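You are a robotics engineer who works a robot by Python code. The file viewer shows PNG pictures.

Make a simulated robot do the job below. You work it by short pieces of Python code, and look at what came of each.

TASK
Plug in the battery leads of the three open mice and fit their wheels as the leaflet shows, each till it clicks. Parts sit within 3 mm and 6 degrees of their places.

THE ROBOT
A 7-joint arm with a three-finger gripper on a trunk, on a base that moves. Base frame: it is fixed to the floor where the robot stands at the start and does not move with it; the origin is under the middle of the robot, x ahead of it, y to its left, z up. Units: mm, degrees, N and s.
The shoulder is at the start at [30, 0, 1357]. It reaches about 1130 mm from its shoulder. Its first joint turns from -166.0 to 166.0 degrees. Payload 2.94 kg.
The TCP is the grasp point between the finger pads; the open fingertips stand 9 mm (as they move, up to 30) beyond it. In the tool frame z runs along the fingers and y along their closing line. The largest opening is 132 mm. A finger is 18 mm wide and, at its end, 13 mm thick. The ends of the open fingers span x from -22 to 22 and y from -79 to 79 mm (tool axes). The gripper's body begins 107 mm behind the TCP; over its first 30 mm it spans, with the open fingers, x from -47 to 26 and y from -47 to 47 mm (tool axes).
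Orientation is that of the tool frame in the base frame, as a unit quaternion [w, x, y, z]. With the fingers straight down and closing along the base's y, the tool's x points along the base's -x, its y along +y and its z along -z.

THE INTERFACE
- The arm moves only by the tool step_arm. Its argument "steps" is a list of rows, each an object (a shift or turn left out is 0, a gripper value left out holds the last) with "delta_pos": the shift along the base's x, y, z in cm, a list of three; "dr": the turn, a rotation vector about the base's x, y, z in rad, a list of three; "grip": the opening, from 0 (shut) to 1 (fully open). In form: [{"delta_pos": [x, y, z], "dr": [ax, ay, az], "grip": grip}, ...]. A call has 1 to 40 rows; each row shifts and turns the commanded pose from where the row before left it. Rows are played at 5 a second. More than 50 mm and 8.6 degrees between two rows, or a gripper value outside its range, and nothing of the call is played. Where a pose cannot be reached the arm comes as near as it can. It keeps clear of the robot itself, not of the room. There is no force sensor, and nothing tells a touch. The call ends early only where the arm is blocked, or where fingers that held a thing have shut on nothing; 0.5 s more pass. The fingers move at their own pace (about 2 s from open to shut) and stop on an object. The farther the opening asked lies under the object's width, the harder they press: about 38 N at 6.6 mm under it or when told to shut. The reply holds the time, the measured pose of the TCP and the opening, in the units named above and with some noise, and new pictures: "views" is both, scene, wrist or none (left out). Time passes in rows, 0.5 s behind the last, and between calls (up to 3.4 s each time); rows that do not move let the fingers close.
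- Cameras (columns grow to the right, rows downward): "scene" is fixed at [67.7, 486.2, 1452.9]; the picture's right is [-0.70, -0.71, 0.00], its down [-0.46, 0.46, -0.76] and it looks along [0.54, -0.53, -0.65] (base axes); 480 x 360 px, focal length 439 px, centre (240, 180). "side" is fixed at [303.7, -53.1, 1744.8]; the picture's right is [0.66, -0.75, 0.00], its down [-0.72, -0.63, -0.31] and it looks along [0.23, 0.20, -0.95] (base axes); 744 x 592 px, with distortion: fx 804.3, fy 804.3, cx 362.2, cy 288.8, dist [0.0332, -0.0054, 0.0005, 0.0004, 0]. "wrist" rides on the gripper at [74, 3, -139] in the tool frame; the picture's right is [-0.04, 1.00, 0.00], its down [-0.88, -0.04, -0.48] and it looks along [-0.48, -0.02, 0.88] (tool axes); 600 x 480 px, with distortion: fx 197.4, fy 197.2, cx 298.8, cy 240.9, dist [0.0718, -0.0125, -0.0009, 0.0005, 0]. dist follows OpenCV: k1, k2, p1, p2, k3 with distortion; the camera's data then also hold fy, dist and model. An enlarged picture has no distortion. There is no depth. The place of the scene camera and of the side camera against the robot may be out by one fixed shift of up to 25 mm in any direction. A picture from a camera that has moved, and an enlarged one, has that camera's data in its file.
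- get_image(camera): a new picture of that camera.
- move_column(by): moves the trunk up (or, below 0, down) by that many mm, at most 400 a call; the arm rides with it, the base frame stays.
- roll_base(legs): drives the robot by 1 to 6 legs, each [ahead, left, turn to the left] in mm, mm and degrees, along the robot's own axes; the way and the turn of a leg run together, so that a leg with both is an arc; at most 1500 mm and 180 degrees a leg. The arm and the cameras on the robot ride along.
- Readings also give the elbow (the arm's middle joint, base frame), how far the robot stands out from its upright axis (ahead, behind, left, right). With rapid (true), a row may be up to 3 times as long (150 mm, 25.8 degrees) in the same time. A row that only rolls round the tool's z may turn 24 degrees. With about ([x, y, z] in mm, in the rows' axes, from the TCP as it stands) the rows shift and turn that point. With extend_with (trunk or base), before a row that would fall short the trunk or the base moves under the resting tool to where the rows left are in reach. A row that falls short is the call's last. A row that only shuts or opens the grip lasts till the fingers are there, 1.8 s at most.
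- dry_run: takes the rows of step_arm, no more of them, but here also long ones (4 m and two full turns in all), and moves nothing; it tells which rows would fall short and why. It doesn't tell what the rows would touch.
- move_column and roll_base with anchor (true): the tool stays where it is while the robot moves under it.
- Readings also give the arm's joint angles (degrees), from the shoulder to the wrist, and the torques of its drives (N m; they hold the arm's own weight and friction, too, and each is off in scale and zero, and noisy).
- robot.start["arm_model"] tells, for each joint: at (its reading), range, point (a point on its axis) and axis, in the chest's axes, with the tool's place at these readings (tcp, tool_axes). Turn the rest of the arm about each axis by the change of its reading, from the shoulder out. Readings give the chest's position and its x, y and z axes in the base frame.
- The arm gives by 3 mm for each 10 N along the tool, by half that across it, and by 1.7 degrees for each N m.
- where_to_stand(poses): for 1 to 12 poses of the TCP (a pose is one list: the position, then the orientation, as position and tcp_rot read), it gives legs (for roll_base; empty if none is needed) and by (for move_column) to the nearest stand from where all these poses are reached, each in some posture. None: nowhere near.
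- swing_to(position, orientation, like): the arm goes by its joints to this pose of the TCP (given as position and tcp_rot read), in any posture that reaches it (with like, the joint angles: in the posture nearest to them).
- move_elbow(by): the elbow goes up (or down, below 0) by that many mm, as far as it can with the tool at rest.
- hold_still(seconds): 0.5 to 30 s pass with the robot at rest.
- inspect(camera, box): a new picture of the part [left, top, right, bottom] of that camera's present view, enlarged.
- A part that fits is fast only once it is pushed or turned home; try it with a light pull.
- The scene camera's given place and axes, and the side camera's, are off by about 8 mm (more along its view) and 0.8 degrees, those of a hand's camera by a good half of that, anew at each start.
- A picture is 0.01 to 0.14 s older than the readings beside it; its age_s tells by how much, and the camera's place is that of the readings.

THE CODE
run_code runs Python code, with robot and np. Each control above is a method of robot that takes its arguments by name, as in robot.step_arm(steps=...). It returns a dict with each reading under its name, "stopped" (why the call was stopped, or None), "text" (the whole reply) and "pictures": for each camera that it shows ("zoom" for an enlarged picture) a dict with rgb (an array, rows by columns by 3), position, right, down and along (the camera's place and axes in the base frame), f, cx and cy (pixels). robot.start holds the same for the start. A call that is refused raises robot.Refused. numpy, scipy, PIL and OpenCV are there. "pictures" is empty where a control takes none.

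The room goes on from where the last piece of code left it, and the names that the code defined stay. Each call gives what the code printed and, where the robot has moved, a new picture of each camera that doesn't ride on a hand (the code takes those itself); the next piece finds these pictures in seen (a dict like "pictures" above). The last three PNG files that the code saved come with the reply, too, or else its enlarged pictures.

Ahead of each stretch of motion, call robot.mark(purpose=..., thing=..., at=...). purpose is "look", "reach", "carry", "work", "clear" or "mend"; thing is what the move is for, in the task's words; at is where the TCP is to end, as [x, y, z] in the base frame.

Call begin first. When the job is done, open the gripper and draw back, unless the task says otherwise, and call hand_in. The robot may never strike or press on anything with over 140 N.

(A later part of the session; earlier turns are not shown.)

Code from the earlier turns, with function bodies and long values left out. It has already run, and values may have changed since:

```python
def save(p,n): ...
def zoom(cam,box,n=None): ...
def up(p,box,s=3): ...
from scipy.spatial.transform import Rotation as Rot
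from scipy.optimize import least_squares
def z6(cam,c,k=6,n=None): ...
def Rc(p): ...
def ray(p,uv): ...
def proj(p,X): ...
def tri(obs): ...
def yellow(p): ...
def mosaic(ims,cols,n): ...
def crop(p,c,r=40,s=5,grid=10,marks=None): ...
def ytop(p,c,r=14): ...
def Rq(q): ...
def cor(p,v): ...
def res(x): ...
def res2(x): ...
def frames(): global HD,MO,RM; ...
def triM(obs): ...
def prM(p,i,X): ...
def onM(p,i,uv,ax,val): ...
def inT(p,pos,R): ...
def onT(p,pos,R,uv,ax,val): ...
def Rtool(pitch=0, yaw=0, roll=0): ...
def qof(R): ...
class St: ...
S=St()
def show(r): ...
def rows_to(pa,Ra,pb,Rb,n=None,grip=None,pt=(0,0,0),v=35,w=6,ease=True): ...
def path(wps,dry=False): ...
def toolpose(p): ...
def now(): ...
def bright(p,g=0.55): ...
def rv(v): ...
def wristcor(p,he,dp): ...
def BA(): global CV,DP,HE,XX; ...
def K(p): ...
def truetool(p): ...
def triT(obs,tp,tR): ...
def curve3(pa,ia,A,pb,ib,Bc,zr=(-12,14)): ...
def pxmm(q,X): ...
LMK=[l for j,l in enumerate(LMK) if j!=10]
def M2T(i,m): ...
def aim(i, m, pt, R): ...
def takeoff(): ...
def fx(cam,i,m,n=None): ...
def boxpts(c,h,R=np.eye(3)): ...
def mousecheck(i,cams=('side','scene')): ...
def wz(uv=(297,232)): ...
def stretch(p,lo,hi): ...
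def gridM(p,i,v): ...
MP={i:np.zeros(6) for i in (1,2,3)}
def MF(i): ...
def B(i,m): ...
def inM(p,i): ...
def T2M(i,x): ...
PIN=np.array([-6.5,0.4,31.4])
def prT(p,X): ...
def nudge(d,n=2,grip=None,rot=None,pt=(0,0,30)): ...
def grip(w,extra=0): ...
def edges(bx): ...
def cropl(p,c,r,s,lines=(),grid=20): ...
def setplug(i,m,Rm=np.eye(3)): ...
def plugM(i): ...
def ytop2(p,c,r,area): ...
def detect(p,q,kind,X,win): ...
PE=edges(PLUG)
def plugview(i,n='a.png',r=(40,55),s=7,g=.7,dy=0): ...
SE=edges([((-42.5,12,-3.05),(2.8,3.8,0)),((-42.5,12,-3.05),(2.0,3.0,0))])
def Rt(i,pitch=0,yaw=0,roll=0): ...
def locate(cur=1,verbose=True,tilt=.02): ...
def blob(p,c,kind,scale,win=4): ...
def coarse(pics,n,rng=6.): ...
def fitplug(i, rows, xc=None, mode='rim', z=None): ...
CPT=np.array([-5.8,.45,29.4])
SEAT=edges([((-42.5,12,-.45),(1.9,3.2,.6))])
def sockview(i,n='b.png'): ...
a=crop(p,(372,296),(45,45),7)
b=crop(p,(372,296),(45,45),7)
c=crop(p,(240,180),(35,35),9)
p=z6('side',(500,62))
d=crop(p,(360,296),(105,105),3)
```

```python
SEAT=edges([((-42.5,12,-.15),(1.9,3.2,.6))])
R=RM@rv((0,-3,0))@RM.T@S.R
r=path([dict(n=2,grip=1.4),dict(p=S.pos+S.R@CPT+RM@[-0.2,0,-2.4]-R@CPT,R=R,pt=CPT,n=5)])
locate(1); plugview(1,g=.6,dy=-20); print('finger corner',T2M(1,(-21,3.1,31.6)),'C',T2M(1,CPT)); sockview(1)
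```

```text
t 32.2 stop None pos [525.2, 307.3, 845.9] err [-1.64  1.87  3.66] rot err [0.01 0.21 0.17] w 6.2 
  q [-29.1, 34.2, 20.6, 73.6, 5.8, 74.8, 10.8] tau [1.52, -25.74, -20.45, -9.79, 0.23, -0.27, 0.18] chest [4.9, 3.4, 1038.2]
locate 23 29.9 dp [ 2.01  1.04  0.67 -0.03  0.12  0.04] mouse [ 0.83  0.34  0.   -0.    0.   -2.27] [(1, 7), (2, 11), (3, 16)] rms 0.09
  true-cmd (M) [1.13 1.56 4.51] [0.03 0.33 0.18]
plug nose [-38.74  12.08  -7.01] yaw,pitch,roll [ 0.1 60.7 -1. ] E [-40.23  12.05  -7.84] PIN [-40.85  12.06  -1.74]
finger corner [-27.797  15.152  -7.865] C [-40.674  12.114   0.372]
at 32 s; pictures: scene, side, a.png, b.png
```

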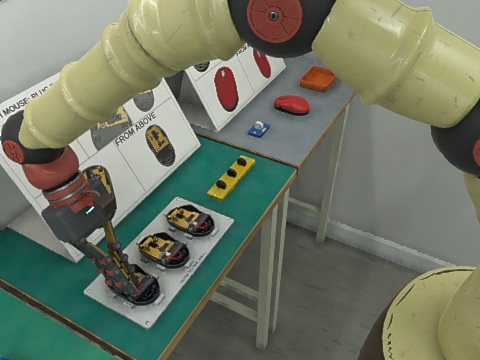

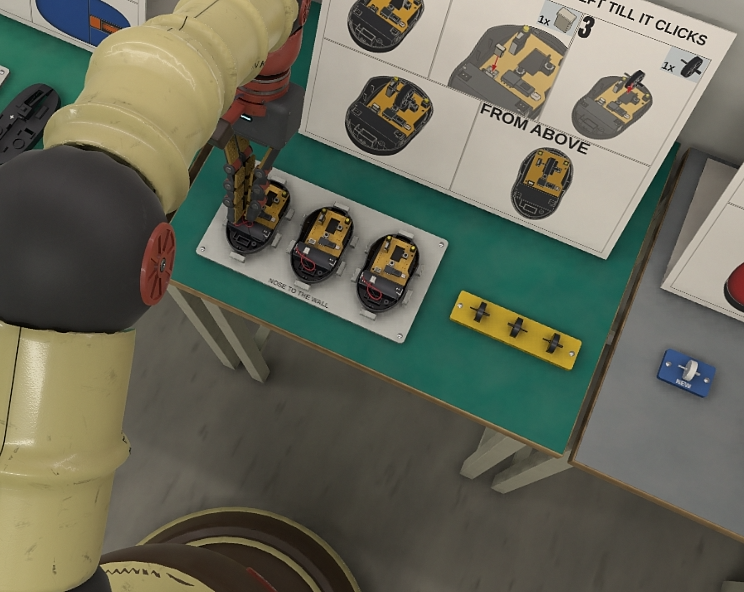

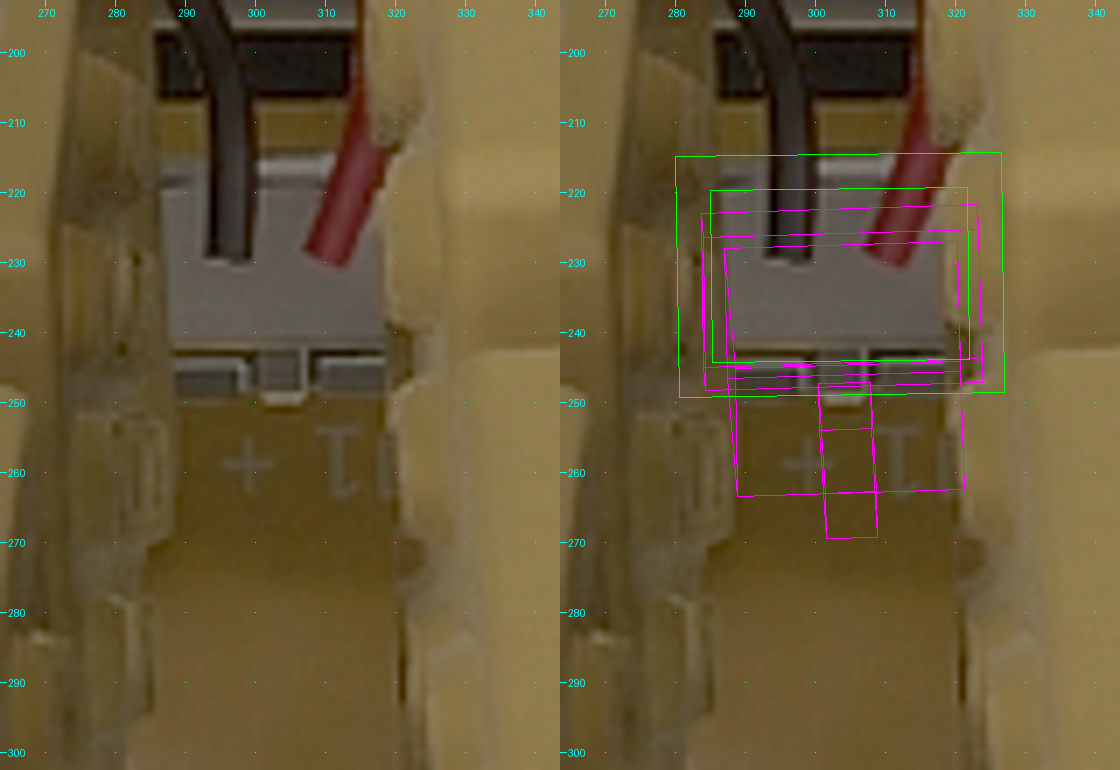

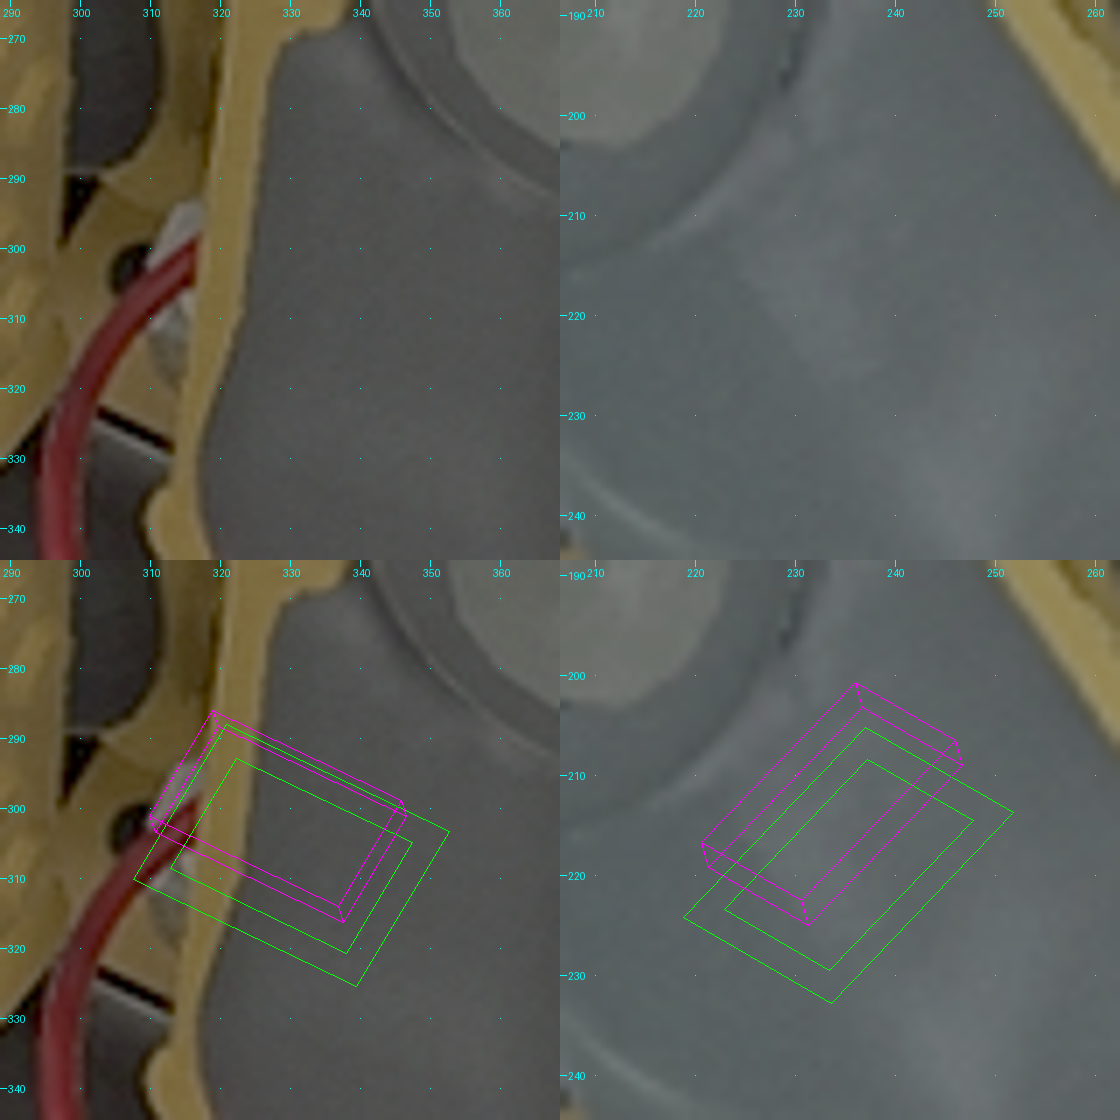

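```python
r=nudge((-0.7,0,4.3),4)
locate(1,tilt=1.5); plugview(1,g=.6,dy=-20); print('finger corner',T2M(1,(-21,3.1,31.6)),'C',T2M(1,CPT)); sockview(1)
```

```text
t 33.3 stop None pos [523.1, 306.2, 848.0] err [-3.07  0.97  1.46] rot err [-0.17  0.07  0.33] w 6.2 
  q [-29.2, 33.7, 20.7, 74.0, 5.7, 74.7, 10.9] tau [0.75, -28.58, -21.16, -10.09, 0.66, 0.62, 0.18] chest [5.0, 4.4, 1038.0]
locate 24 26.9 dp [ 3.92  0.28  1.35 -0.04  0.05 -0.11] mouse [ 0.31  0.42  1.99 -0.9  -1.72 -2.11] [(1, 9), (2, 8), (3, 14)] rms 0.1
  true-cmd (M) [1.28 1.75 2.47] [-0.02  0.15  0.2 ]
plug nose [-38.67  12.16  -6.62] yaw,pitch,roll [ 1.6 62.3  0.7] E [-40.18  12.14  -7.41] PIN [-40.64  12.07  -1.3 ]
finger corner [-27.747  15.217  -7.733] C [-40.404  12.088   0.807]
at 33 s; pictures: scene, side, a.png, b.png
```

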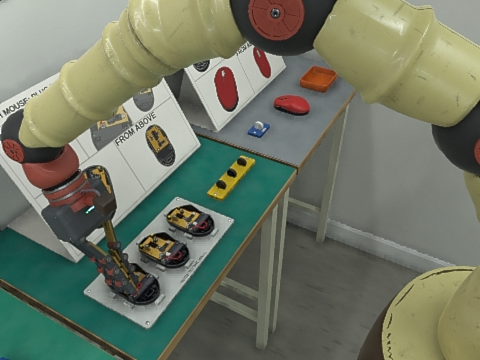

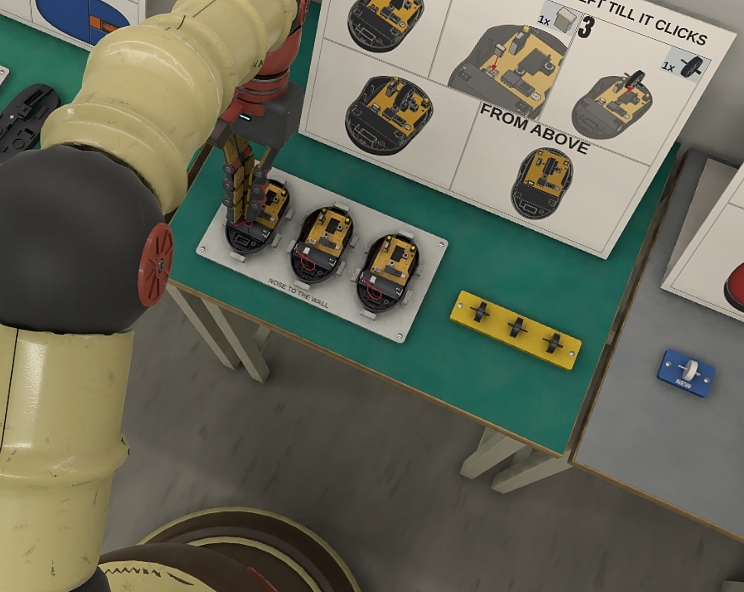

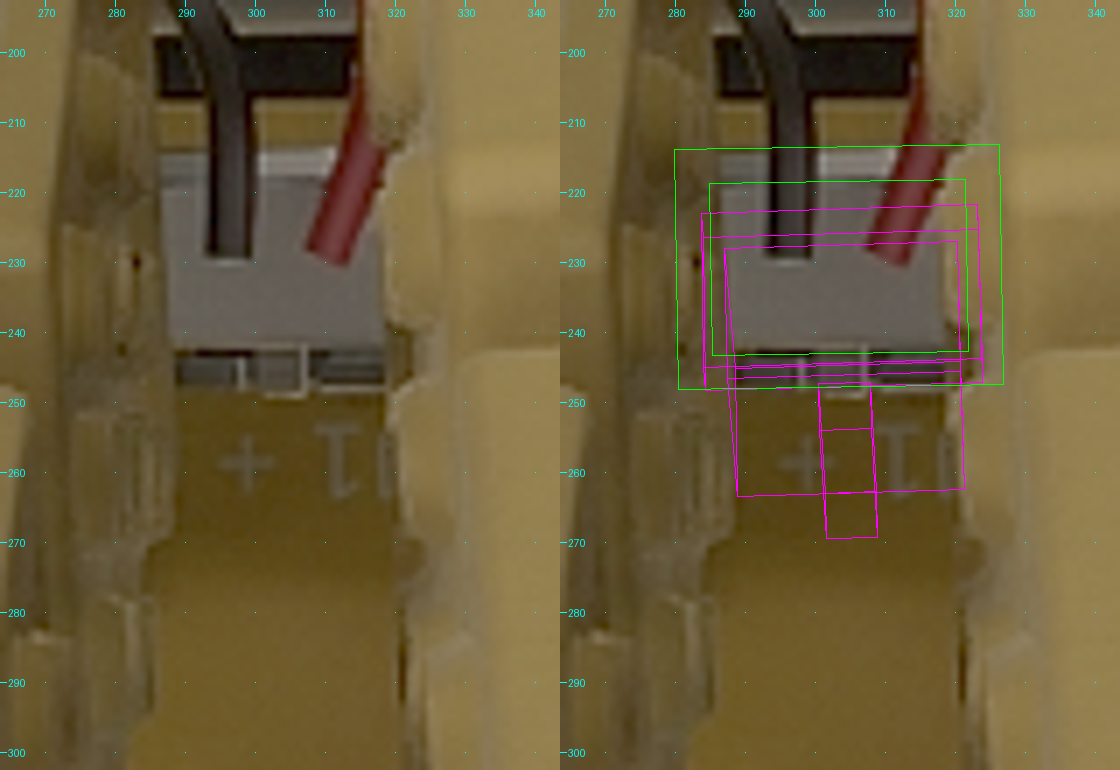

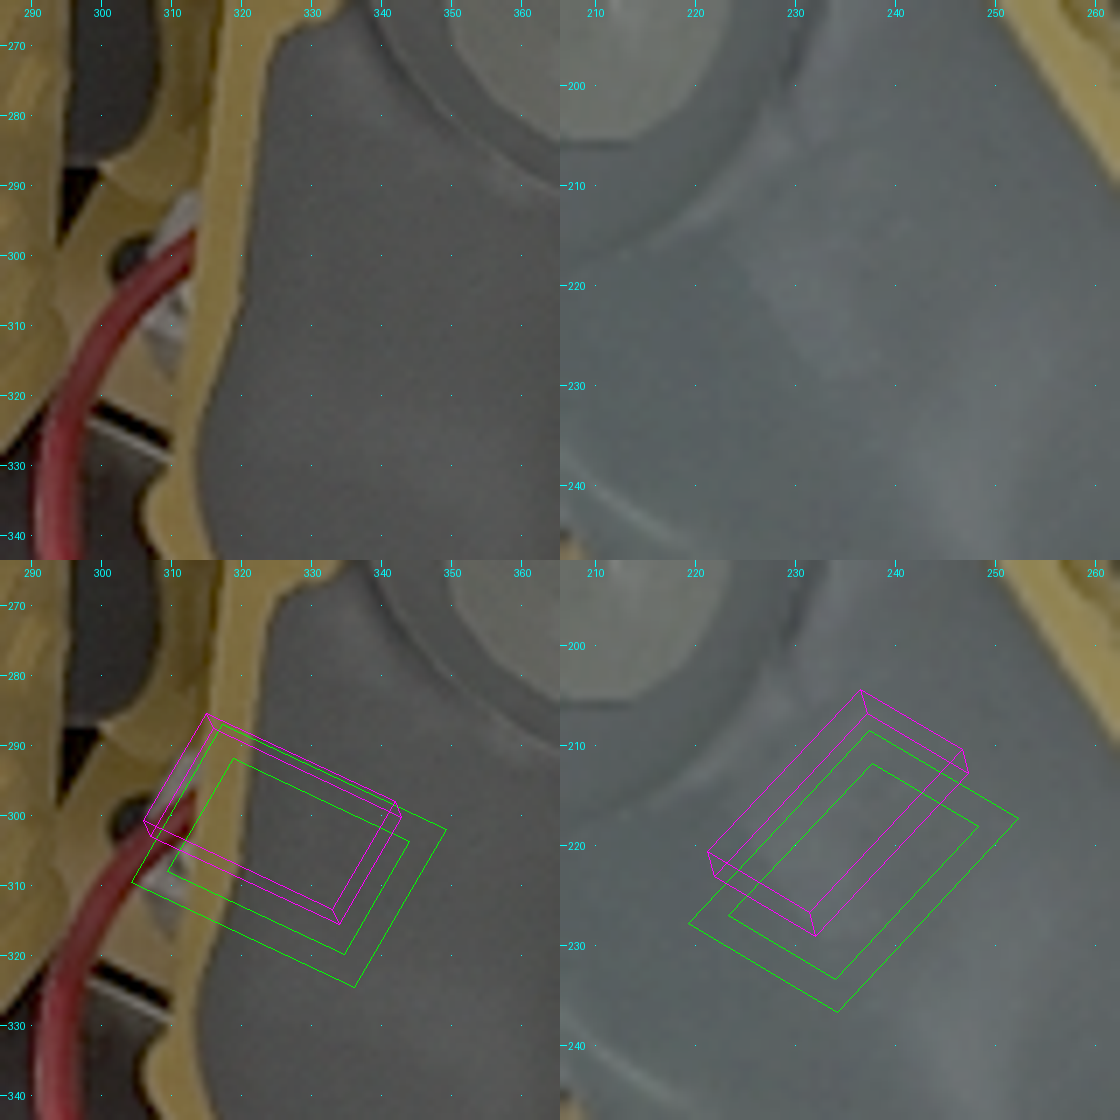

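```python
r=nudge((0.2,0,-4.3),4)
robot.mark(purpose='clear',thing='battery lead plug of the left mouse',at=(S.pos+[0,0,22]).tolist())
r=path([dict(p=S.pos+RM@[0,-0.4,2.6],n=3,grip=9.0),dict(n=2)])
locate(1,tilt=.5); plugview(1,g=.6,dy=-20); print('finger corner',T2M(1,(-21,3.1,31.6)),'C',T2M(1,CPT)); sockview(1)
```

```text
t 34.2 stop None pos [524.6, 306.5, 845.8] err [-1.76  1.21  3.56] rot err [0.02 0.1  0.18] w 6.2 
  q [-29.2, 34.1, 20.7, 73.8, 5.8, 74.6, 10.7] tau [1.08, -26.19, -19.43, -8.16, 0.59, 0.27, 0.12] chest [4.6, 4.2, 1038.1]
t 35.4 stop None pos [524.6, 306.2, 846.2] err [-1.88  1.29  1.36] rot err [-0.24  0.06  0.  ] w 7.9 
  q [-29.2, 34.0, 20.7, 73.8, 5.7, 74.7, 11.2] tau [1.59, -27.72, -21.38, -10.6, 0.59, 0.78, 0.14] chest [4.9, 4.5, 1038.0]
locate 25 30.2 dp [ 1.97  0.53  1.21  0.05  0.07 -0.  ] mouse [-0.16  0.51  0.17  0.25  0.08 -1.94] [(1, 10), (2, 11), (3, 16)] rms 0.13
  true-cmd (M) [1.39 1.72 2.45] [-0.18  0.25 -0.11]
plug nose [-37.9   11.62  -6.67] yaw,pitch,roll [-1.3 60.6 -2. ] E [-39.38  11.59  -7.51] PIN [-40.02  11.66  -1.41]
finger corner [-26.916  14.558  -7.52 ] C [-39.85   11.726   0.702]
at 35 s; pictures: scene, side, a.png, b.png
```

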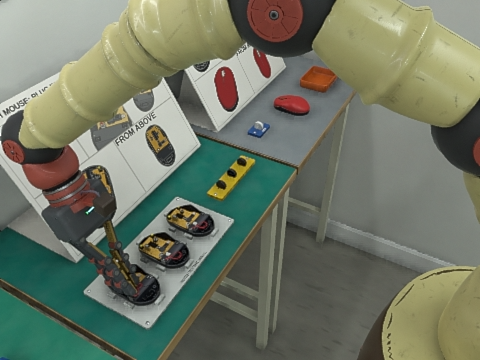

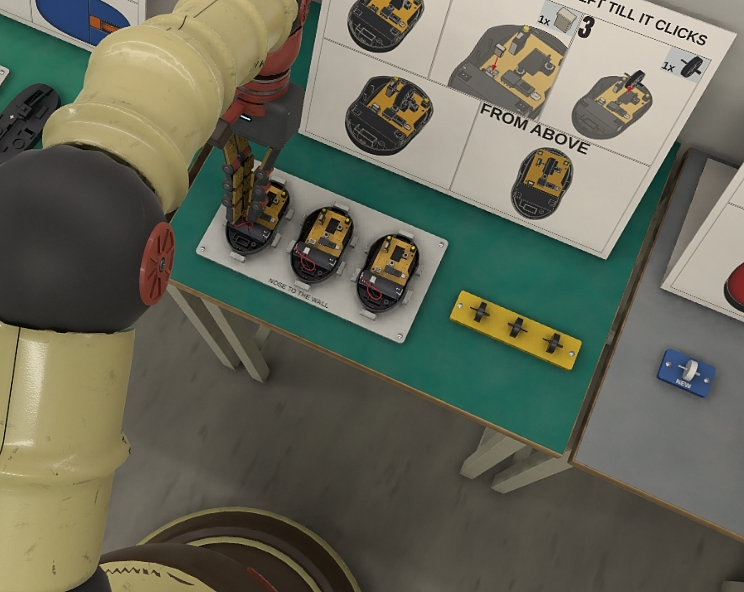

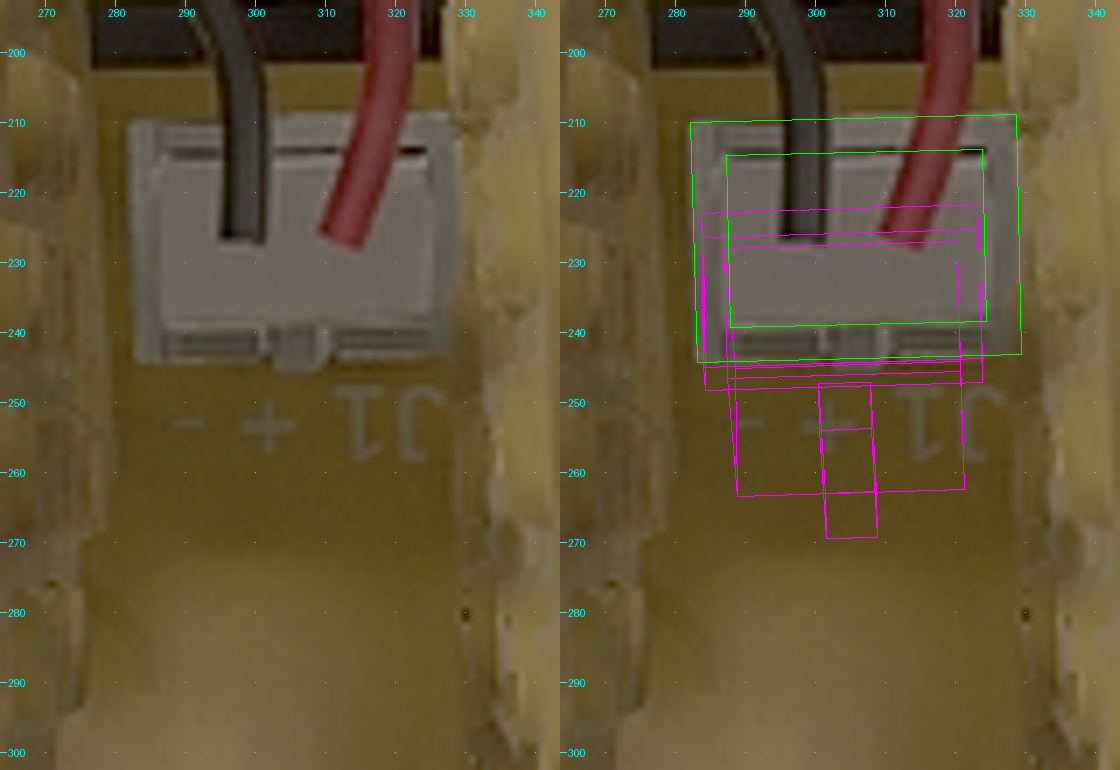

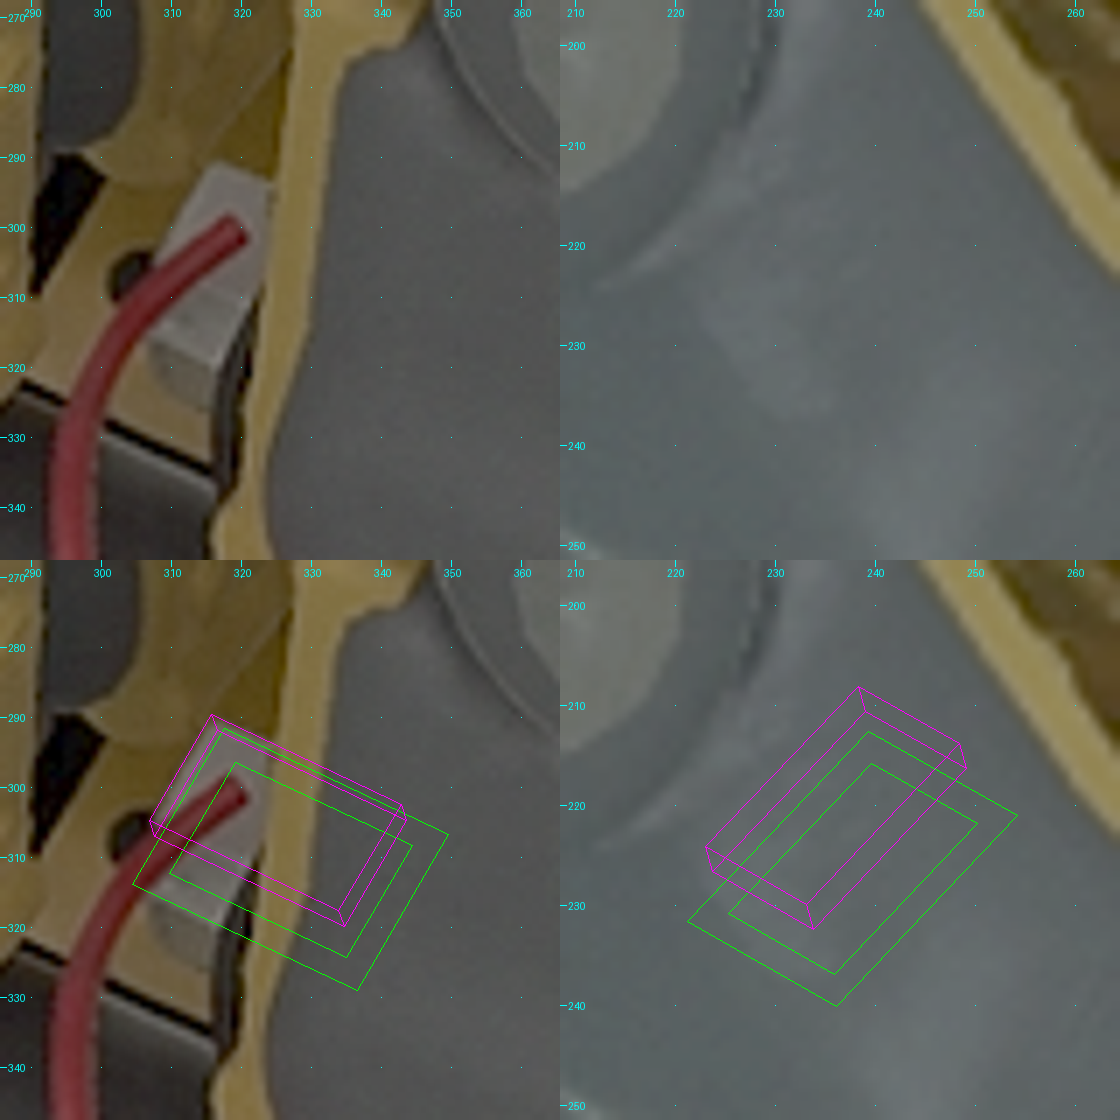

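```python
from scipy.special import comb
def arc(goal,up0,up1,n,grip=None,gripat=0.3,r0=.12,r1=.95,dry=False,d0=(0,0,1),d1=(0,0,1),rvec=None):
    # flowing path: rises from the start, comes down on the goal (quintic Bezier of the tool point)
    pt=np.array(goal['pt'],float); a=S.pos+S.R@pt; b=goal['p']+goal['R']@pt
    d0=RM@np.array(d0,float); d1=RM@np.array(d1,float)
    C=np.array([a,a+d0*up0*.7,a+d0*up0,b+d1*up1,b+d1*up1*.7,b]); w=Rot.from_matrix(goal['R']@S.R.T).as_rotvec() if rvec is None else rvec
    rows=[];pp=S.pos;f0=0;tr=[]
    for k in range(1,n+1):
        t=k/n; s=.5*t+.5*t*t*(3-2*t); c=sum(comb(5,j)*s**j*(1-s)**(5-j)*C[j] for j in range(6))
        f=np.clip((t-r0)/(r1-r0),0,1); f=f*f*(3-2*f); R=Rot.from_rotvec(w*f).as_matrix()@S.R; p=c-R@pt
        row={'delta_pos':((p-pp)/10).tolist(),'dr':(w*(f-f0)).tolist()}
        if grip is not None and t>=gripat: row['grip']=grip/132
        rows.append(row); pp=p; f0=f; tr.append(np.r_[RM.T@(c-a),f])
    if dry: print(np.array(tr).round(1).tolist(),robot.dry_run(steps=rows)['text']); return
    r=robot.step_arm(steps=rows); S.pos,S.R=goal['p'].copy(),goal['R'].copy(); show(r); return r
S.off=RM@np.array([-.5,1.3,2.0]); S.oR=np.eye(3)
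g=aim(2,(-61.85,10.93,10),PIN,Rt(2,10))
robot.mark(purpose='reach',thing='battery lead plug of the middle mouse',at=(g['p']-[0,0,6]).tolist())
r=arc(g,36,22,16,grip=9.3,gripat=2)
def refit(i,tilt=.02,cams=('side','scene')):
    pics=[fx(c,i,(-35,0,0)) for c in cams]; m0=MP[i]*[1,1,0,0,0,1]; MP[i]=m0.copy()
    for win in (7,4,2.5):
        obs=[(p,X,b) for p in pics for kind,X in LMK for b in [detect(p,inM(p,i),kind,X,win if p['cam']=='side' else min(win,4))] if b is not None]
        def res(d):
            MP[i]=d; return np.concatenate([(prM(p,i,X)[0]-b)/.3 for p,X,b in obs]+[(d-m0)/[1,1,tilt,tilt,tilt,1]])
        s=least_squares(res,MP[i],loss='soft_l1'); res(s.x)
    print('mouse',i,MP[i].round(2),len(obs),(np.sqrt((s.fun[:-6]**2).mean())*.3).round(2) if obs else None); return pics
S.sd,S.sc=refit(1); sockview(1)
locate(2); print(T2M(2,PIN))
def pickview(i,n='a.png'):
    E=PE.reshape(-1,3)+[-54.95,10.95,3.6]; p=S.tip
    mosaic([cropl(bright(p,.7),(304,255),(45,55),6,[(prM(p,i,E),(255,0,255)),(prM(p,i,SE.reshape(-1,3)),(0,255,0))] if ov else [],10) for ov in (0,1)],2,n)
pickview(2)
```

```text
t 39.0 stop None pos [512.4, 210.4, 856.3] err [-1.57  1.44  1.39] rot err [-0.15  0.01 -0.07] w 7.9 
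  q [-24.2, 3.4, 33.5, 103.8, -2.9, 29.3, 10.6] tau [1.33, -16.72, -18.75, -9.87, 0.26, -0.92, 0.13] chest [2.8, 2.6, 1038.9]
mouse 1 [-0.15  0.45 -0.    0.    0.   -1.81] 12 0.1
locate 26 54.8 dp [ 0.8   1.06  1.53 -0.03 -0.02 -0.03] mouse [-0.01  0.03 -0.    0.    0.    0.  ] [(1, 22), (2, 16), (3, 20)] rms 0.16
  true-cmd (M) [-1.65  1.92  3.05] [-0.01  0.16 -0.18]
[-62.988  11.502  11.032]
at 39 s; pictures: scene, side, b.png, a.png
```

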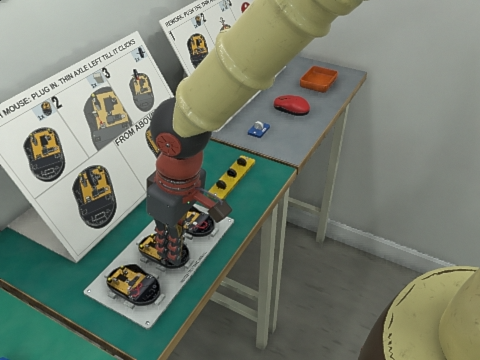

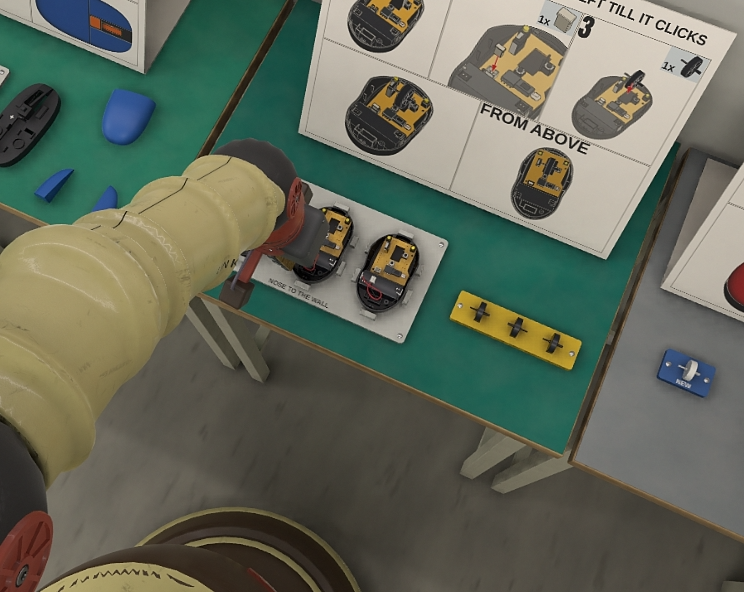

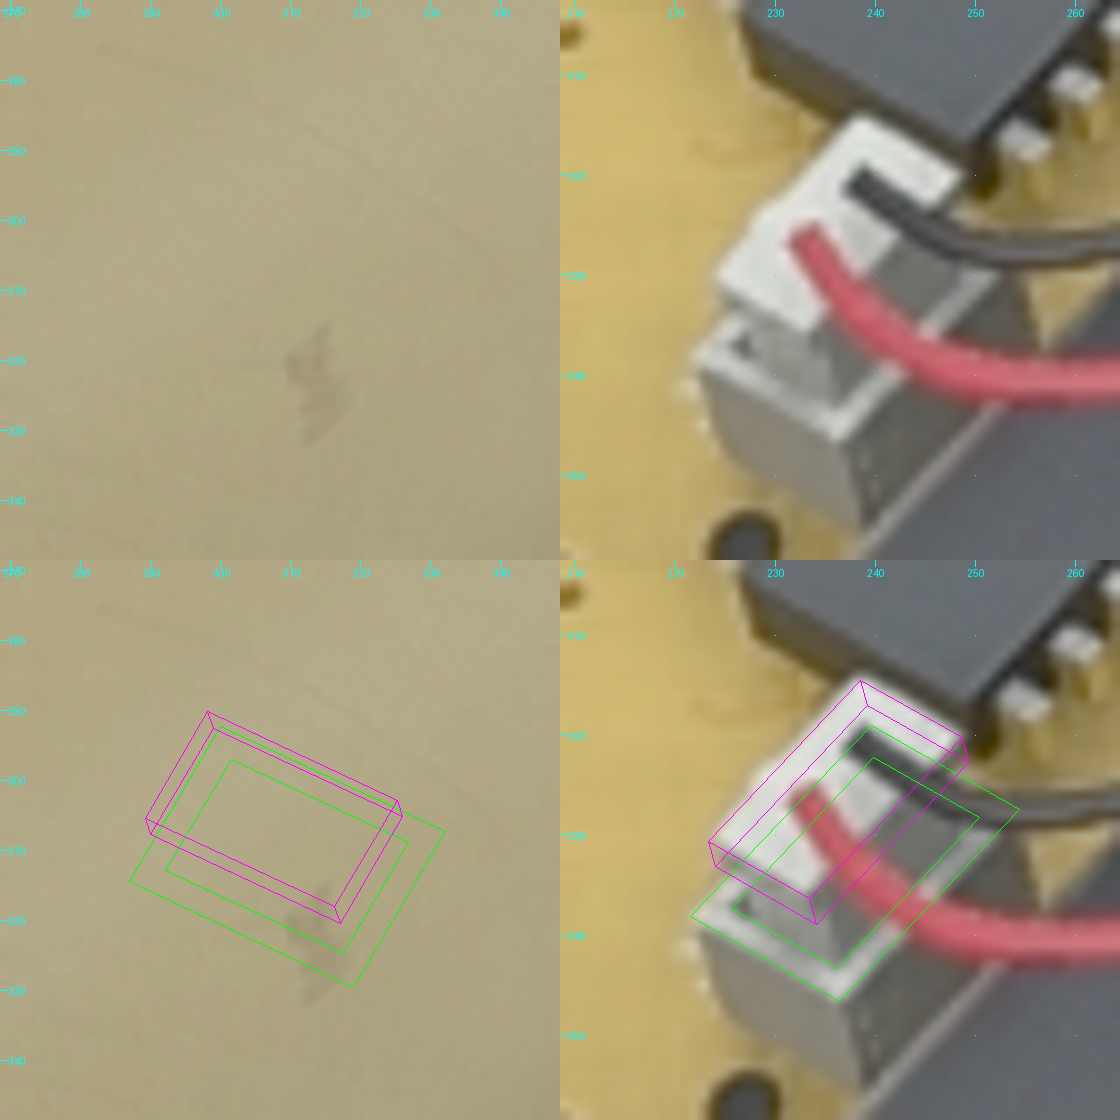

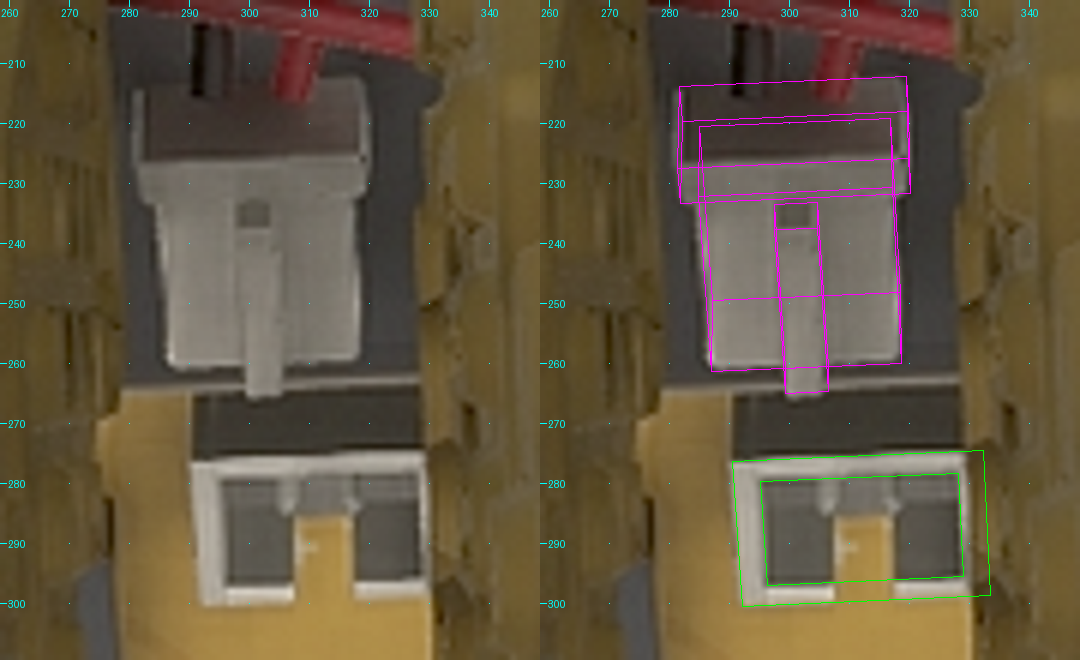

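```python
takeoff()
r=path([aim(2,(-62.7,10.95,3.6),PIN,Rt(2,10))|dict(n=5)])
locate(2); print(T2M(2,PIN)); pickview(2)
```

```text
t 40.2 stop None pos [513.3, 209.1, 850.2] err [-1.04  0.68  2.78] rot err [-0.06 -0.05 -0.25] w 7.9 
  q [-24.2, 3.9, 33.9, 103.7, -2.9, 28.3, 10.5] tau [1.98, -15.77, -17.32, -7.96, 0.33, -0.42, 0.09] chest [2.7, 2.6, 1039.0]
locate 27 54.9 dp [ 0.11  0.21  0.81 -0.01  0.   -0.01] mouse [-0.23 -0.1  -0.   -0.    0.    0.27] [(1, 23), (2, 14), (3, 22)] rms 0.16
  true-cmd (M) [-1.52  2.27  3.73] [ 0.    0.15 -0.37]
[-62.291  11.486   4.265]
at 40 s; pictures: scene, side, a.png
```

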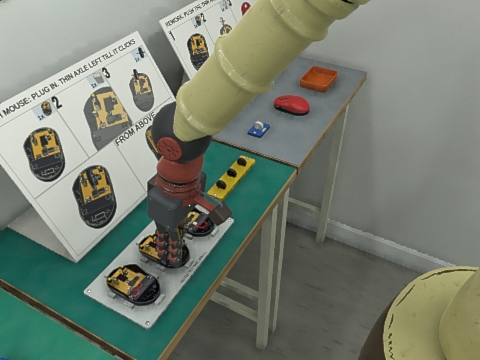

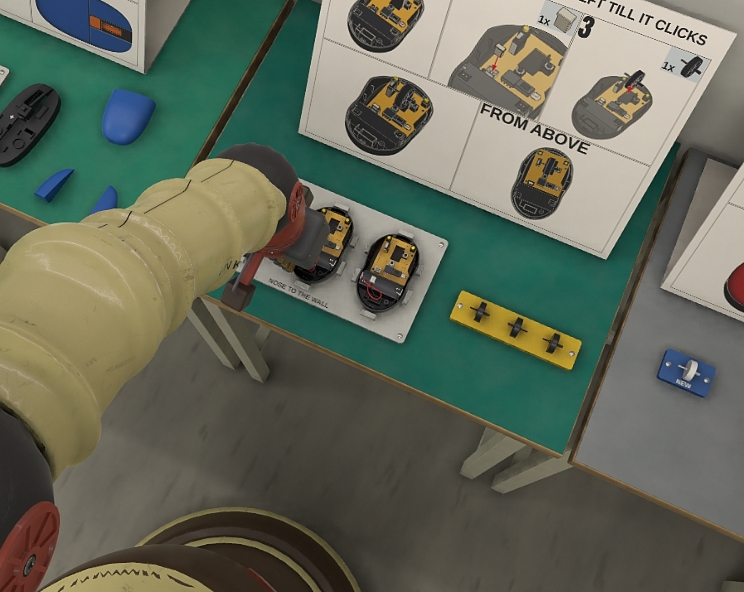

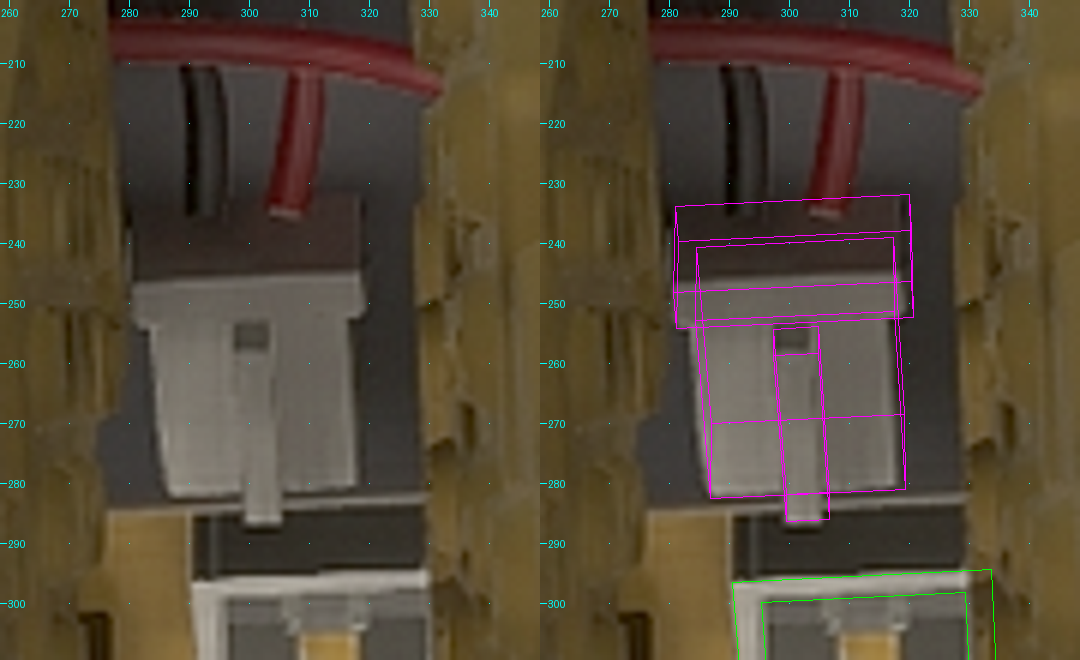

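```python
r=nudge((-0.4,-1.2,-0.3),3,rot=(0,1,0),pt=PIN)
locate(2); print(T2M(2,PIN)); pickview(2)
```

```text
t 41.1 stop None pos [512.6, 209.2, 849.9] err [-2.19  1.9   2.57] rot err [ 0.31 -0.19  0.01] w 7.9 
  q [-23.8, 4.3, 33.7, 103.3, -2.0, 29.2, 9.0] tau [2.79, -14.88, -17.54, -8.42, 0.04, -0.35, 0.13] chest [2.5, 2.8, 1039.0]
locate 28 53.0 dp [ 0.3   0.29  1.01  0.05 -0.05 -0.05] mouse [-0.35 -0.61 -0.01 -0.    0.    0.51] [(1, 21), (2, 13), (3, 21)] rms 0.12
  true-cmd (M) [-0.95  2.3   3.57] [ 0.24 -0.09 -0.03]
[-61.962  10.948   3.835]
at 41 s; pictures: scene, side, a.png
```

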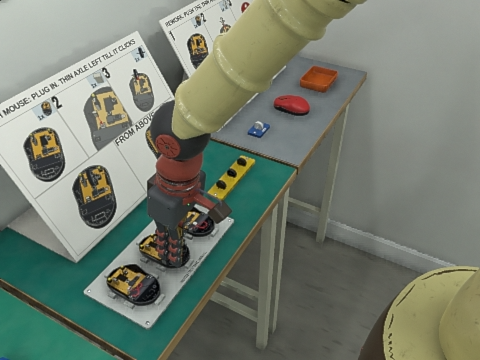

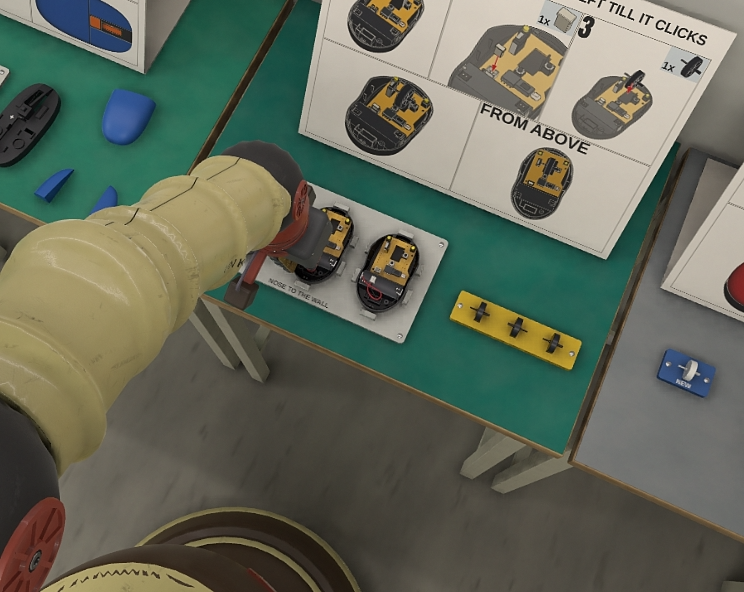

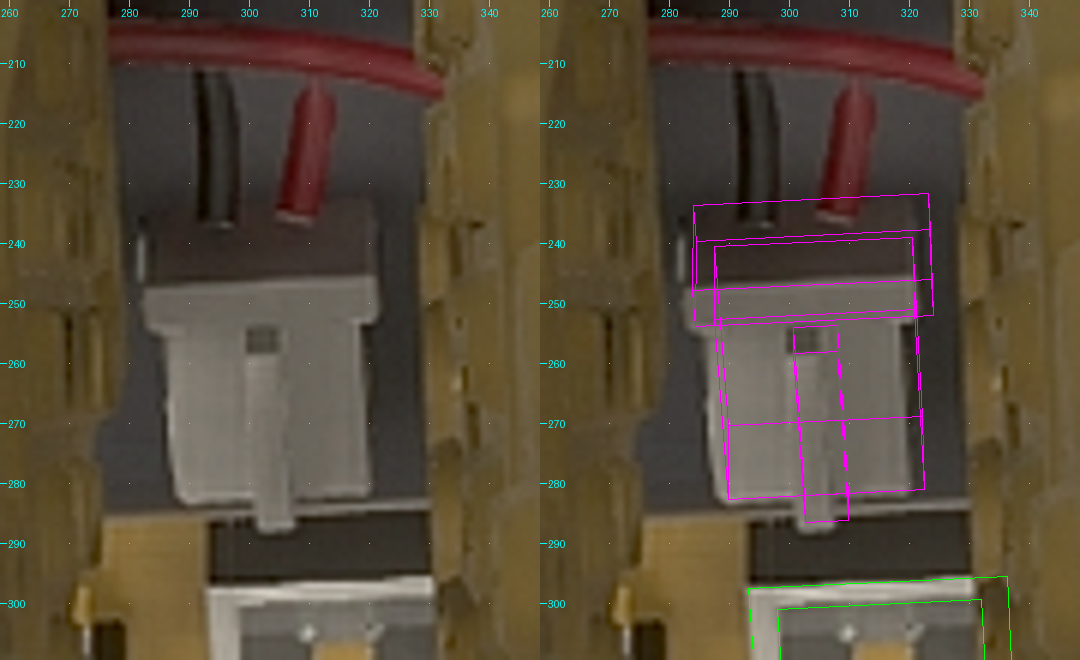

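```python
R=RM@rv((0,1,0))@RM.T@S.R; c=S.pos+S.R@PIN
r=path([dict(p=c+RM@[-1.0,0,0.6]-R@PIN,R=R,pt=PIN,n=2),dict(p=c+RM@[-1.1,0,-0.3]-R@PIN,n=2),dict(n=1),dict(n=3,grip=4.8)])
locate(2); print(T2M(2,PIN)); pickview(2)
```

```text
t 43.4 stop None pos [513.2, 209.7, 849.9] err [-1.04  2.56  2.68] rot err [-0.11 -0.32  0.07] w 6.5 
  q [-23.9, 5.0, 33.3, 102.6, -2.2, 30.5, 9.3] tau [3.27, -15.28, -17.22, -7.94, -0.13, -0.31, 0.11] chest [2.4, 3.0, 1039.0]
locate 29 55.7 dp [ 0.25  1.03 -0.43  0.06  0.07  0.01] mouse [-0.44 -0.8  -0.   -0.    0.01  0.72] [(1, 22), (2, 15), (3, 22)] rms 0.15
  true-cmd (M) [0.03 2.99 3.34] [-0.07 -0.12  0.05]
[-61.946  11.898   3.308]
at 44 s; pictures: scene, side, a.png
```

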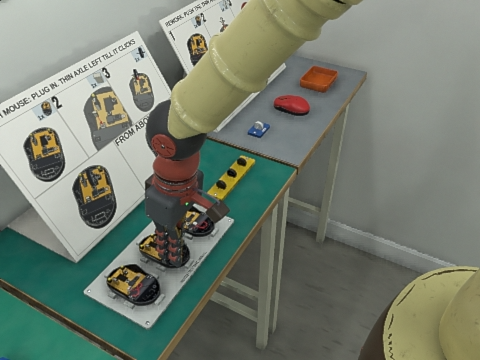

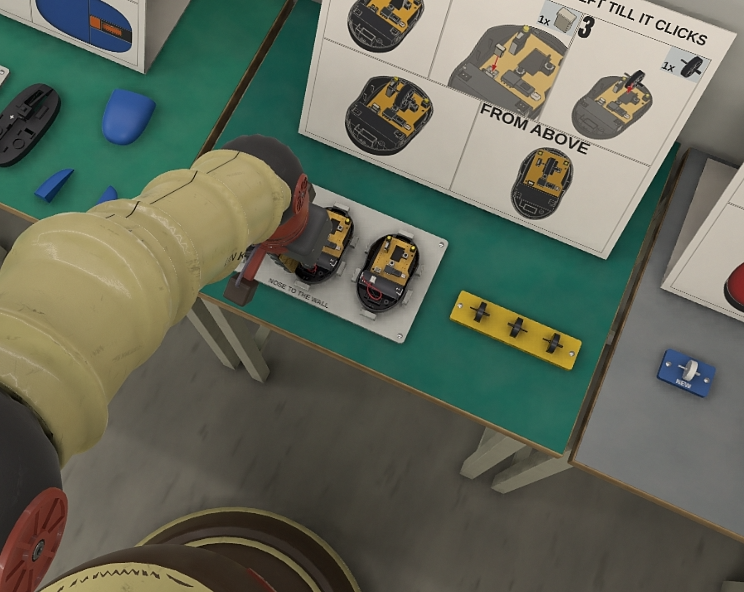

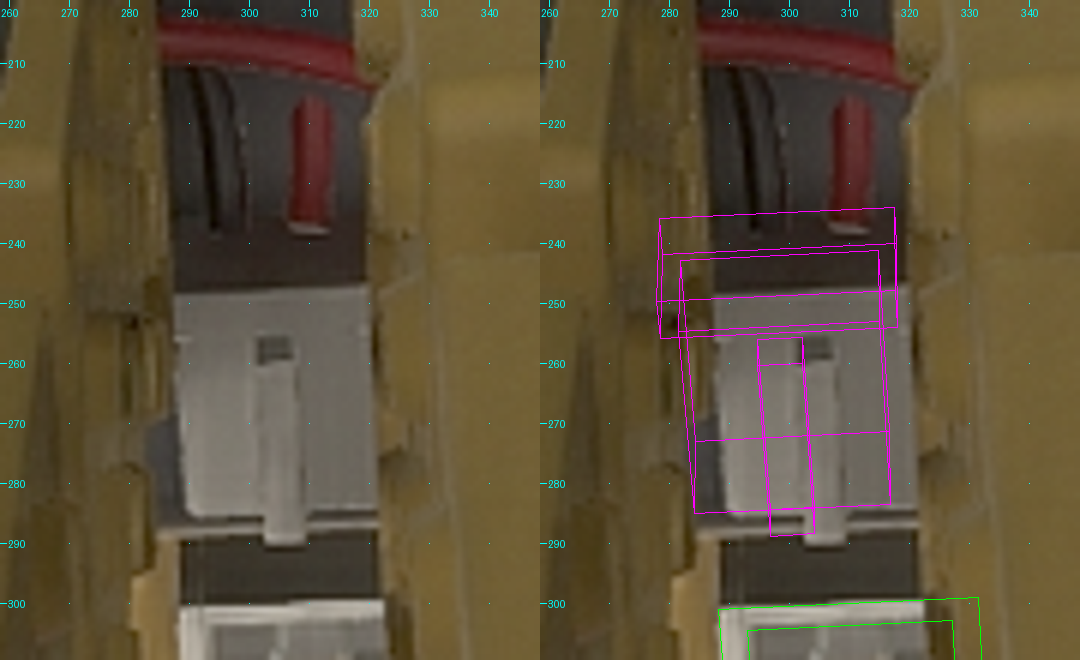

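```python
setplug(2,(-54.85,11.9,3.6)); print(S.pp)
S.off=RM@np.array([2.0,1.3,1.8]); S.oR=rv(RM@[-.15,-.1,.1]); Ept=S.pp+S.pR@[0,0,-1.7]
g=aim(2,(-42.6,11.9,-0.3),Ept,Rt(2,-34.5,0.3))
robot.mark(purpose='carry',thing='battery lead plug of the middle mouse',at=g['p'].tolist())
g['pt']=PIN
r=arc(g,14,11,14,r0=.1,r1=.95)
locate(2); plugview(2,g=.6,dy=5); print('finger corner',T2M(2,(-21,3.1,31.6)),T2M(2,(-21,16.1,31.6)))
```

```text
[-13.563   0.463  32.134]
t 46.8 stop None pos [547.1, 220.2, 851.2] err [-1.65  0.97  0.8 ] rot err [-0.1  -0.19 -0.05] w 6.5 
  q [-21.7, 39.3, 18.7, 69.4, 2.7, 86.6, 3.7] tau [1.1, -29.2, -21.83, -9.88, 0.53, 1.22, 0.13] chest [5.4, 3.4, 1038.0]
locate 30 43.5 dp [ 2.69  1.42 -0.71  0.04 -0.16  0.02] mouse [-0.71 -0.58  0.   -0.    0.    1.28] [(1, 23), (2, 13), (3, 22)] rms 0.14
  true-cmd (M) [2.09 1.64 1.97] [-0.09 -0.13 -0.19]
plug nose [-40.93  11.96   1.13] yaw,pitch,roll [ 0.2 42.8  0.6] E [-42.09  11.98  -0.11] PIN [-46.34  11.95   5.74]
finger corner [-34.476  14.542  -2.632] [-34.351  27.542  -2.618]
at 47 s; pictures: scene, side, a.png
```

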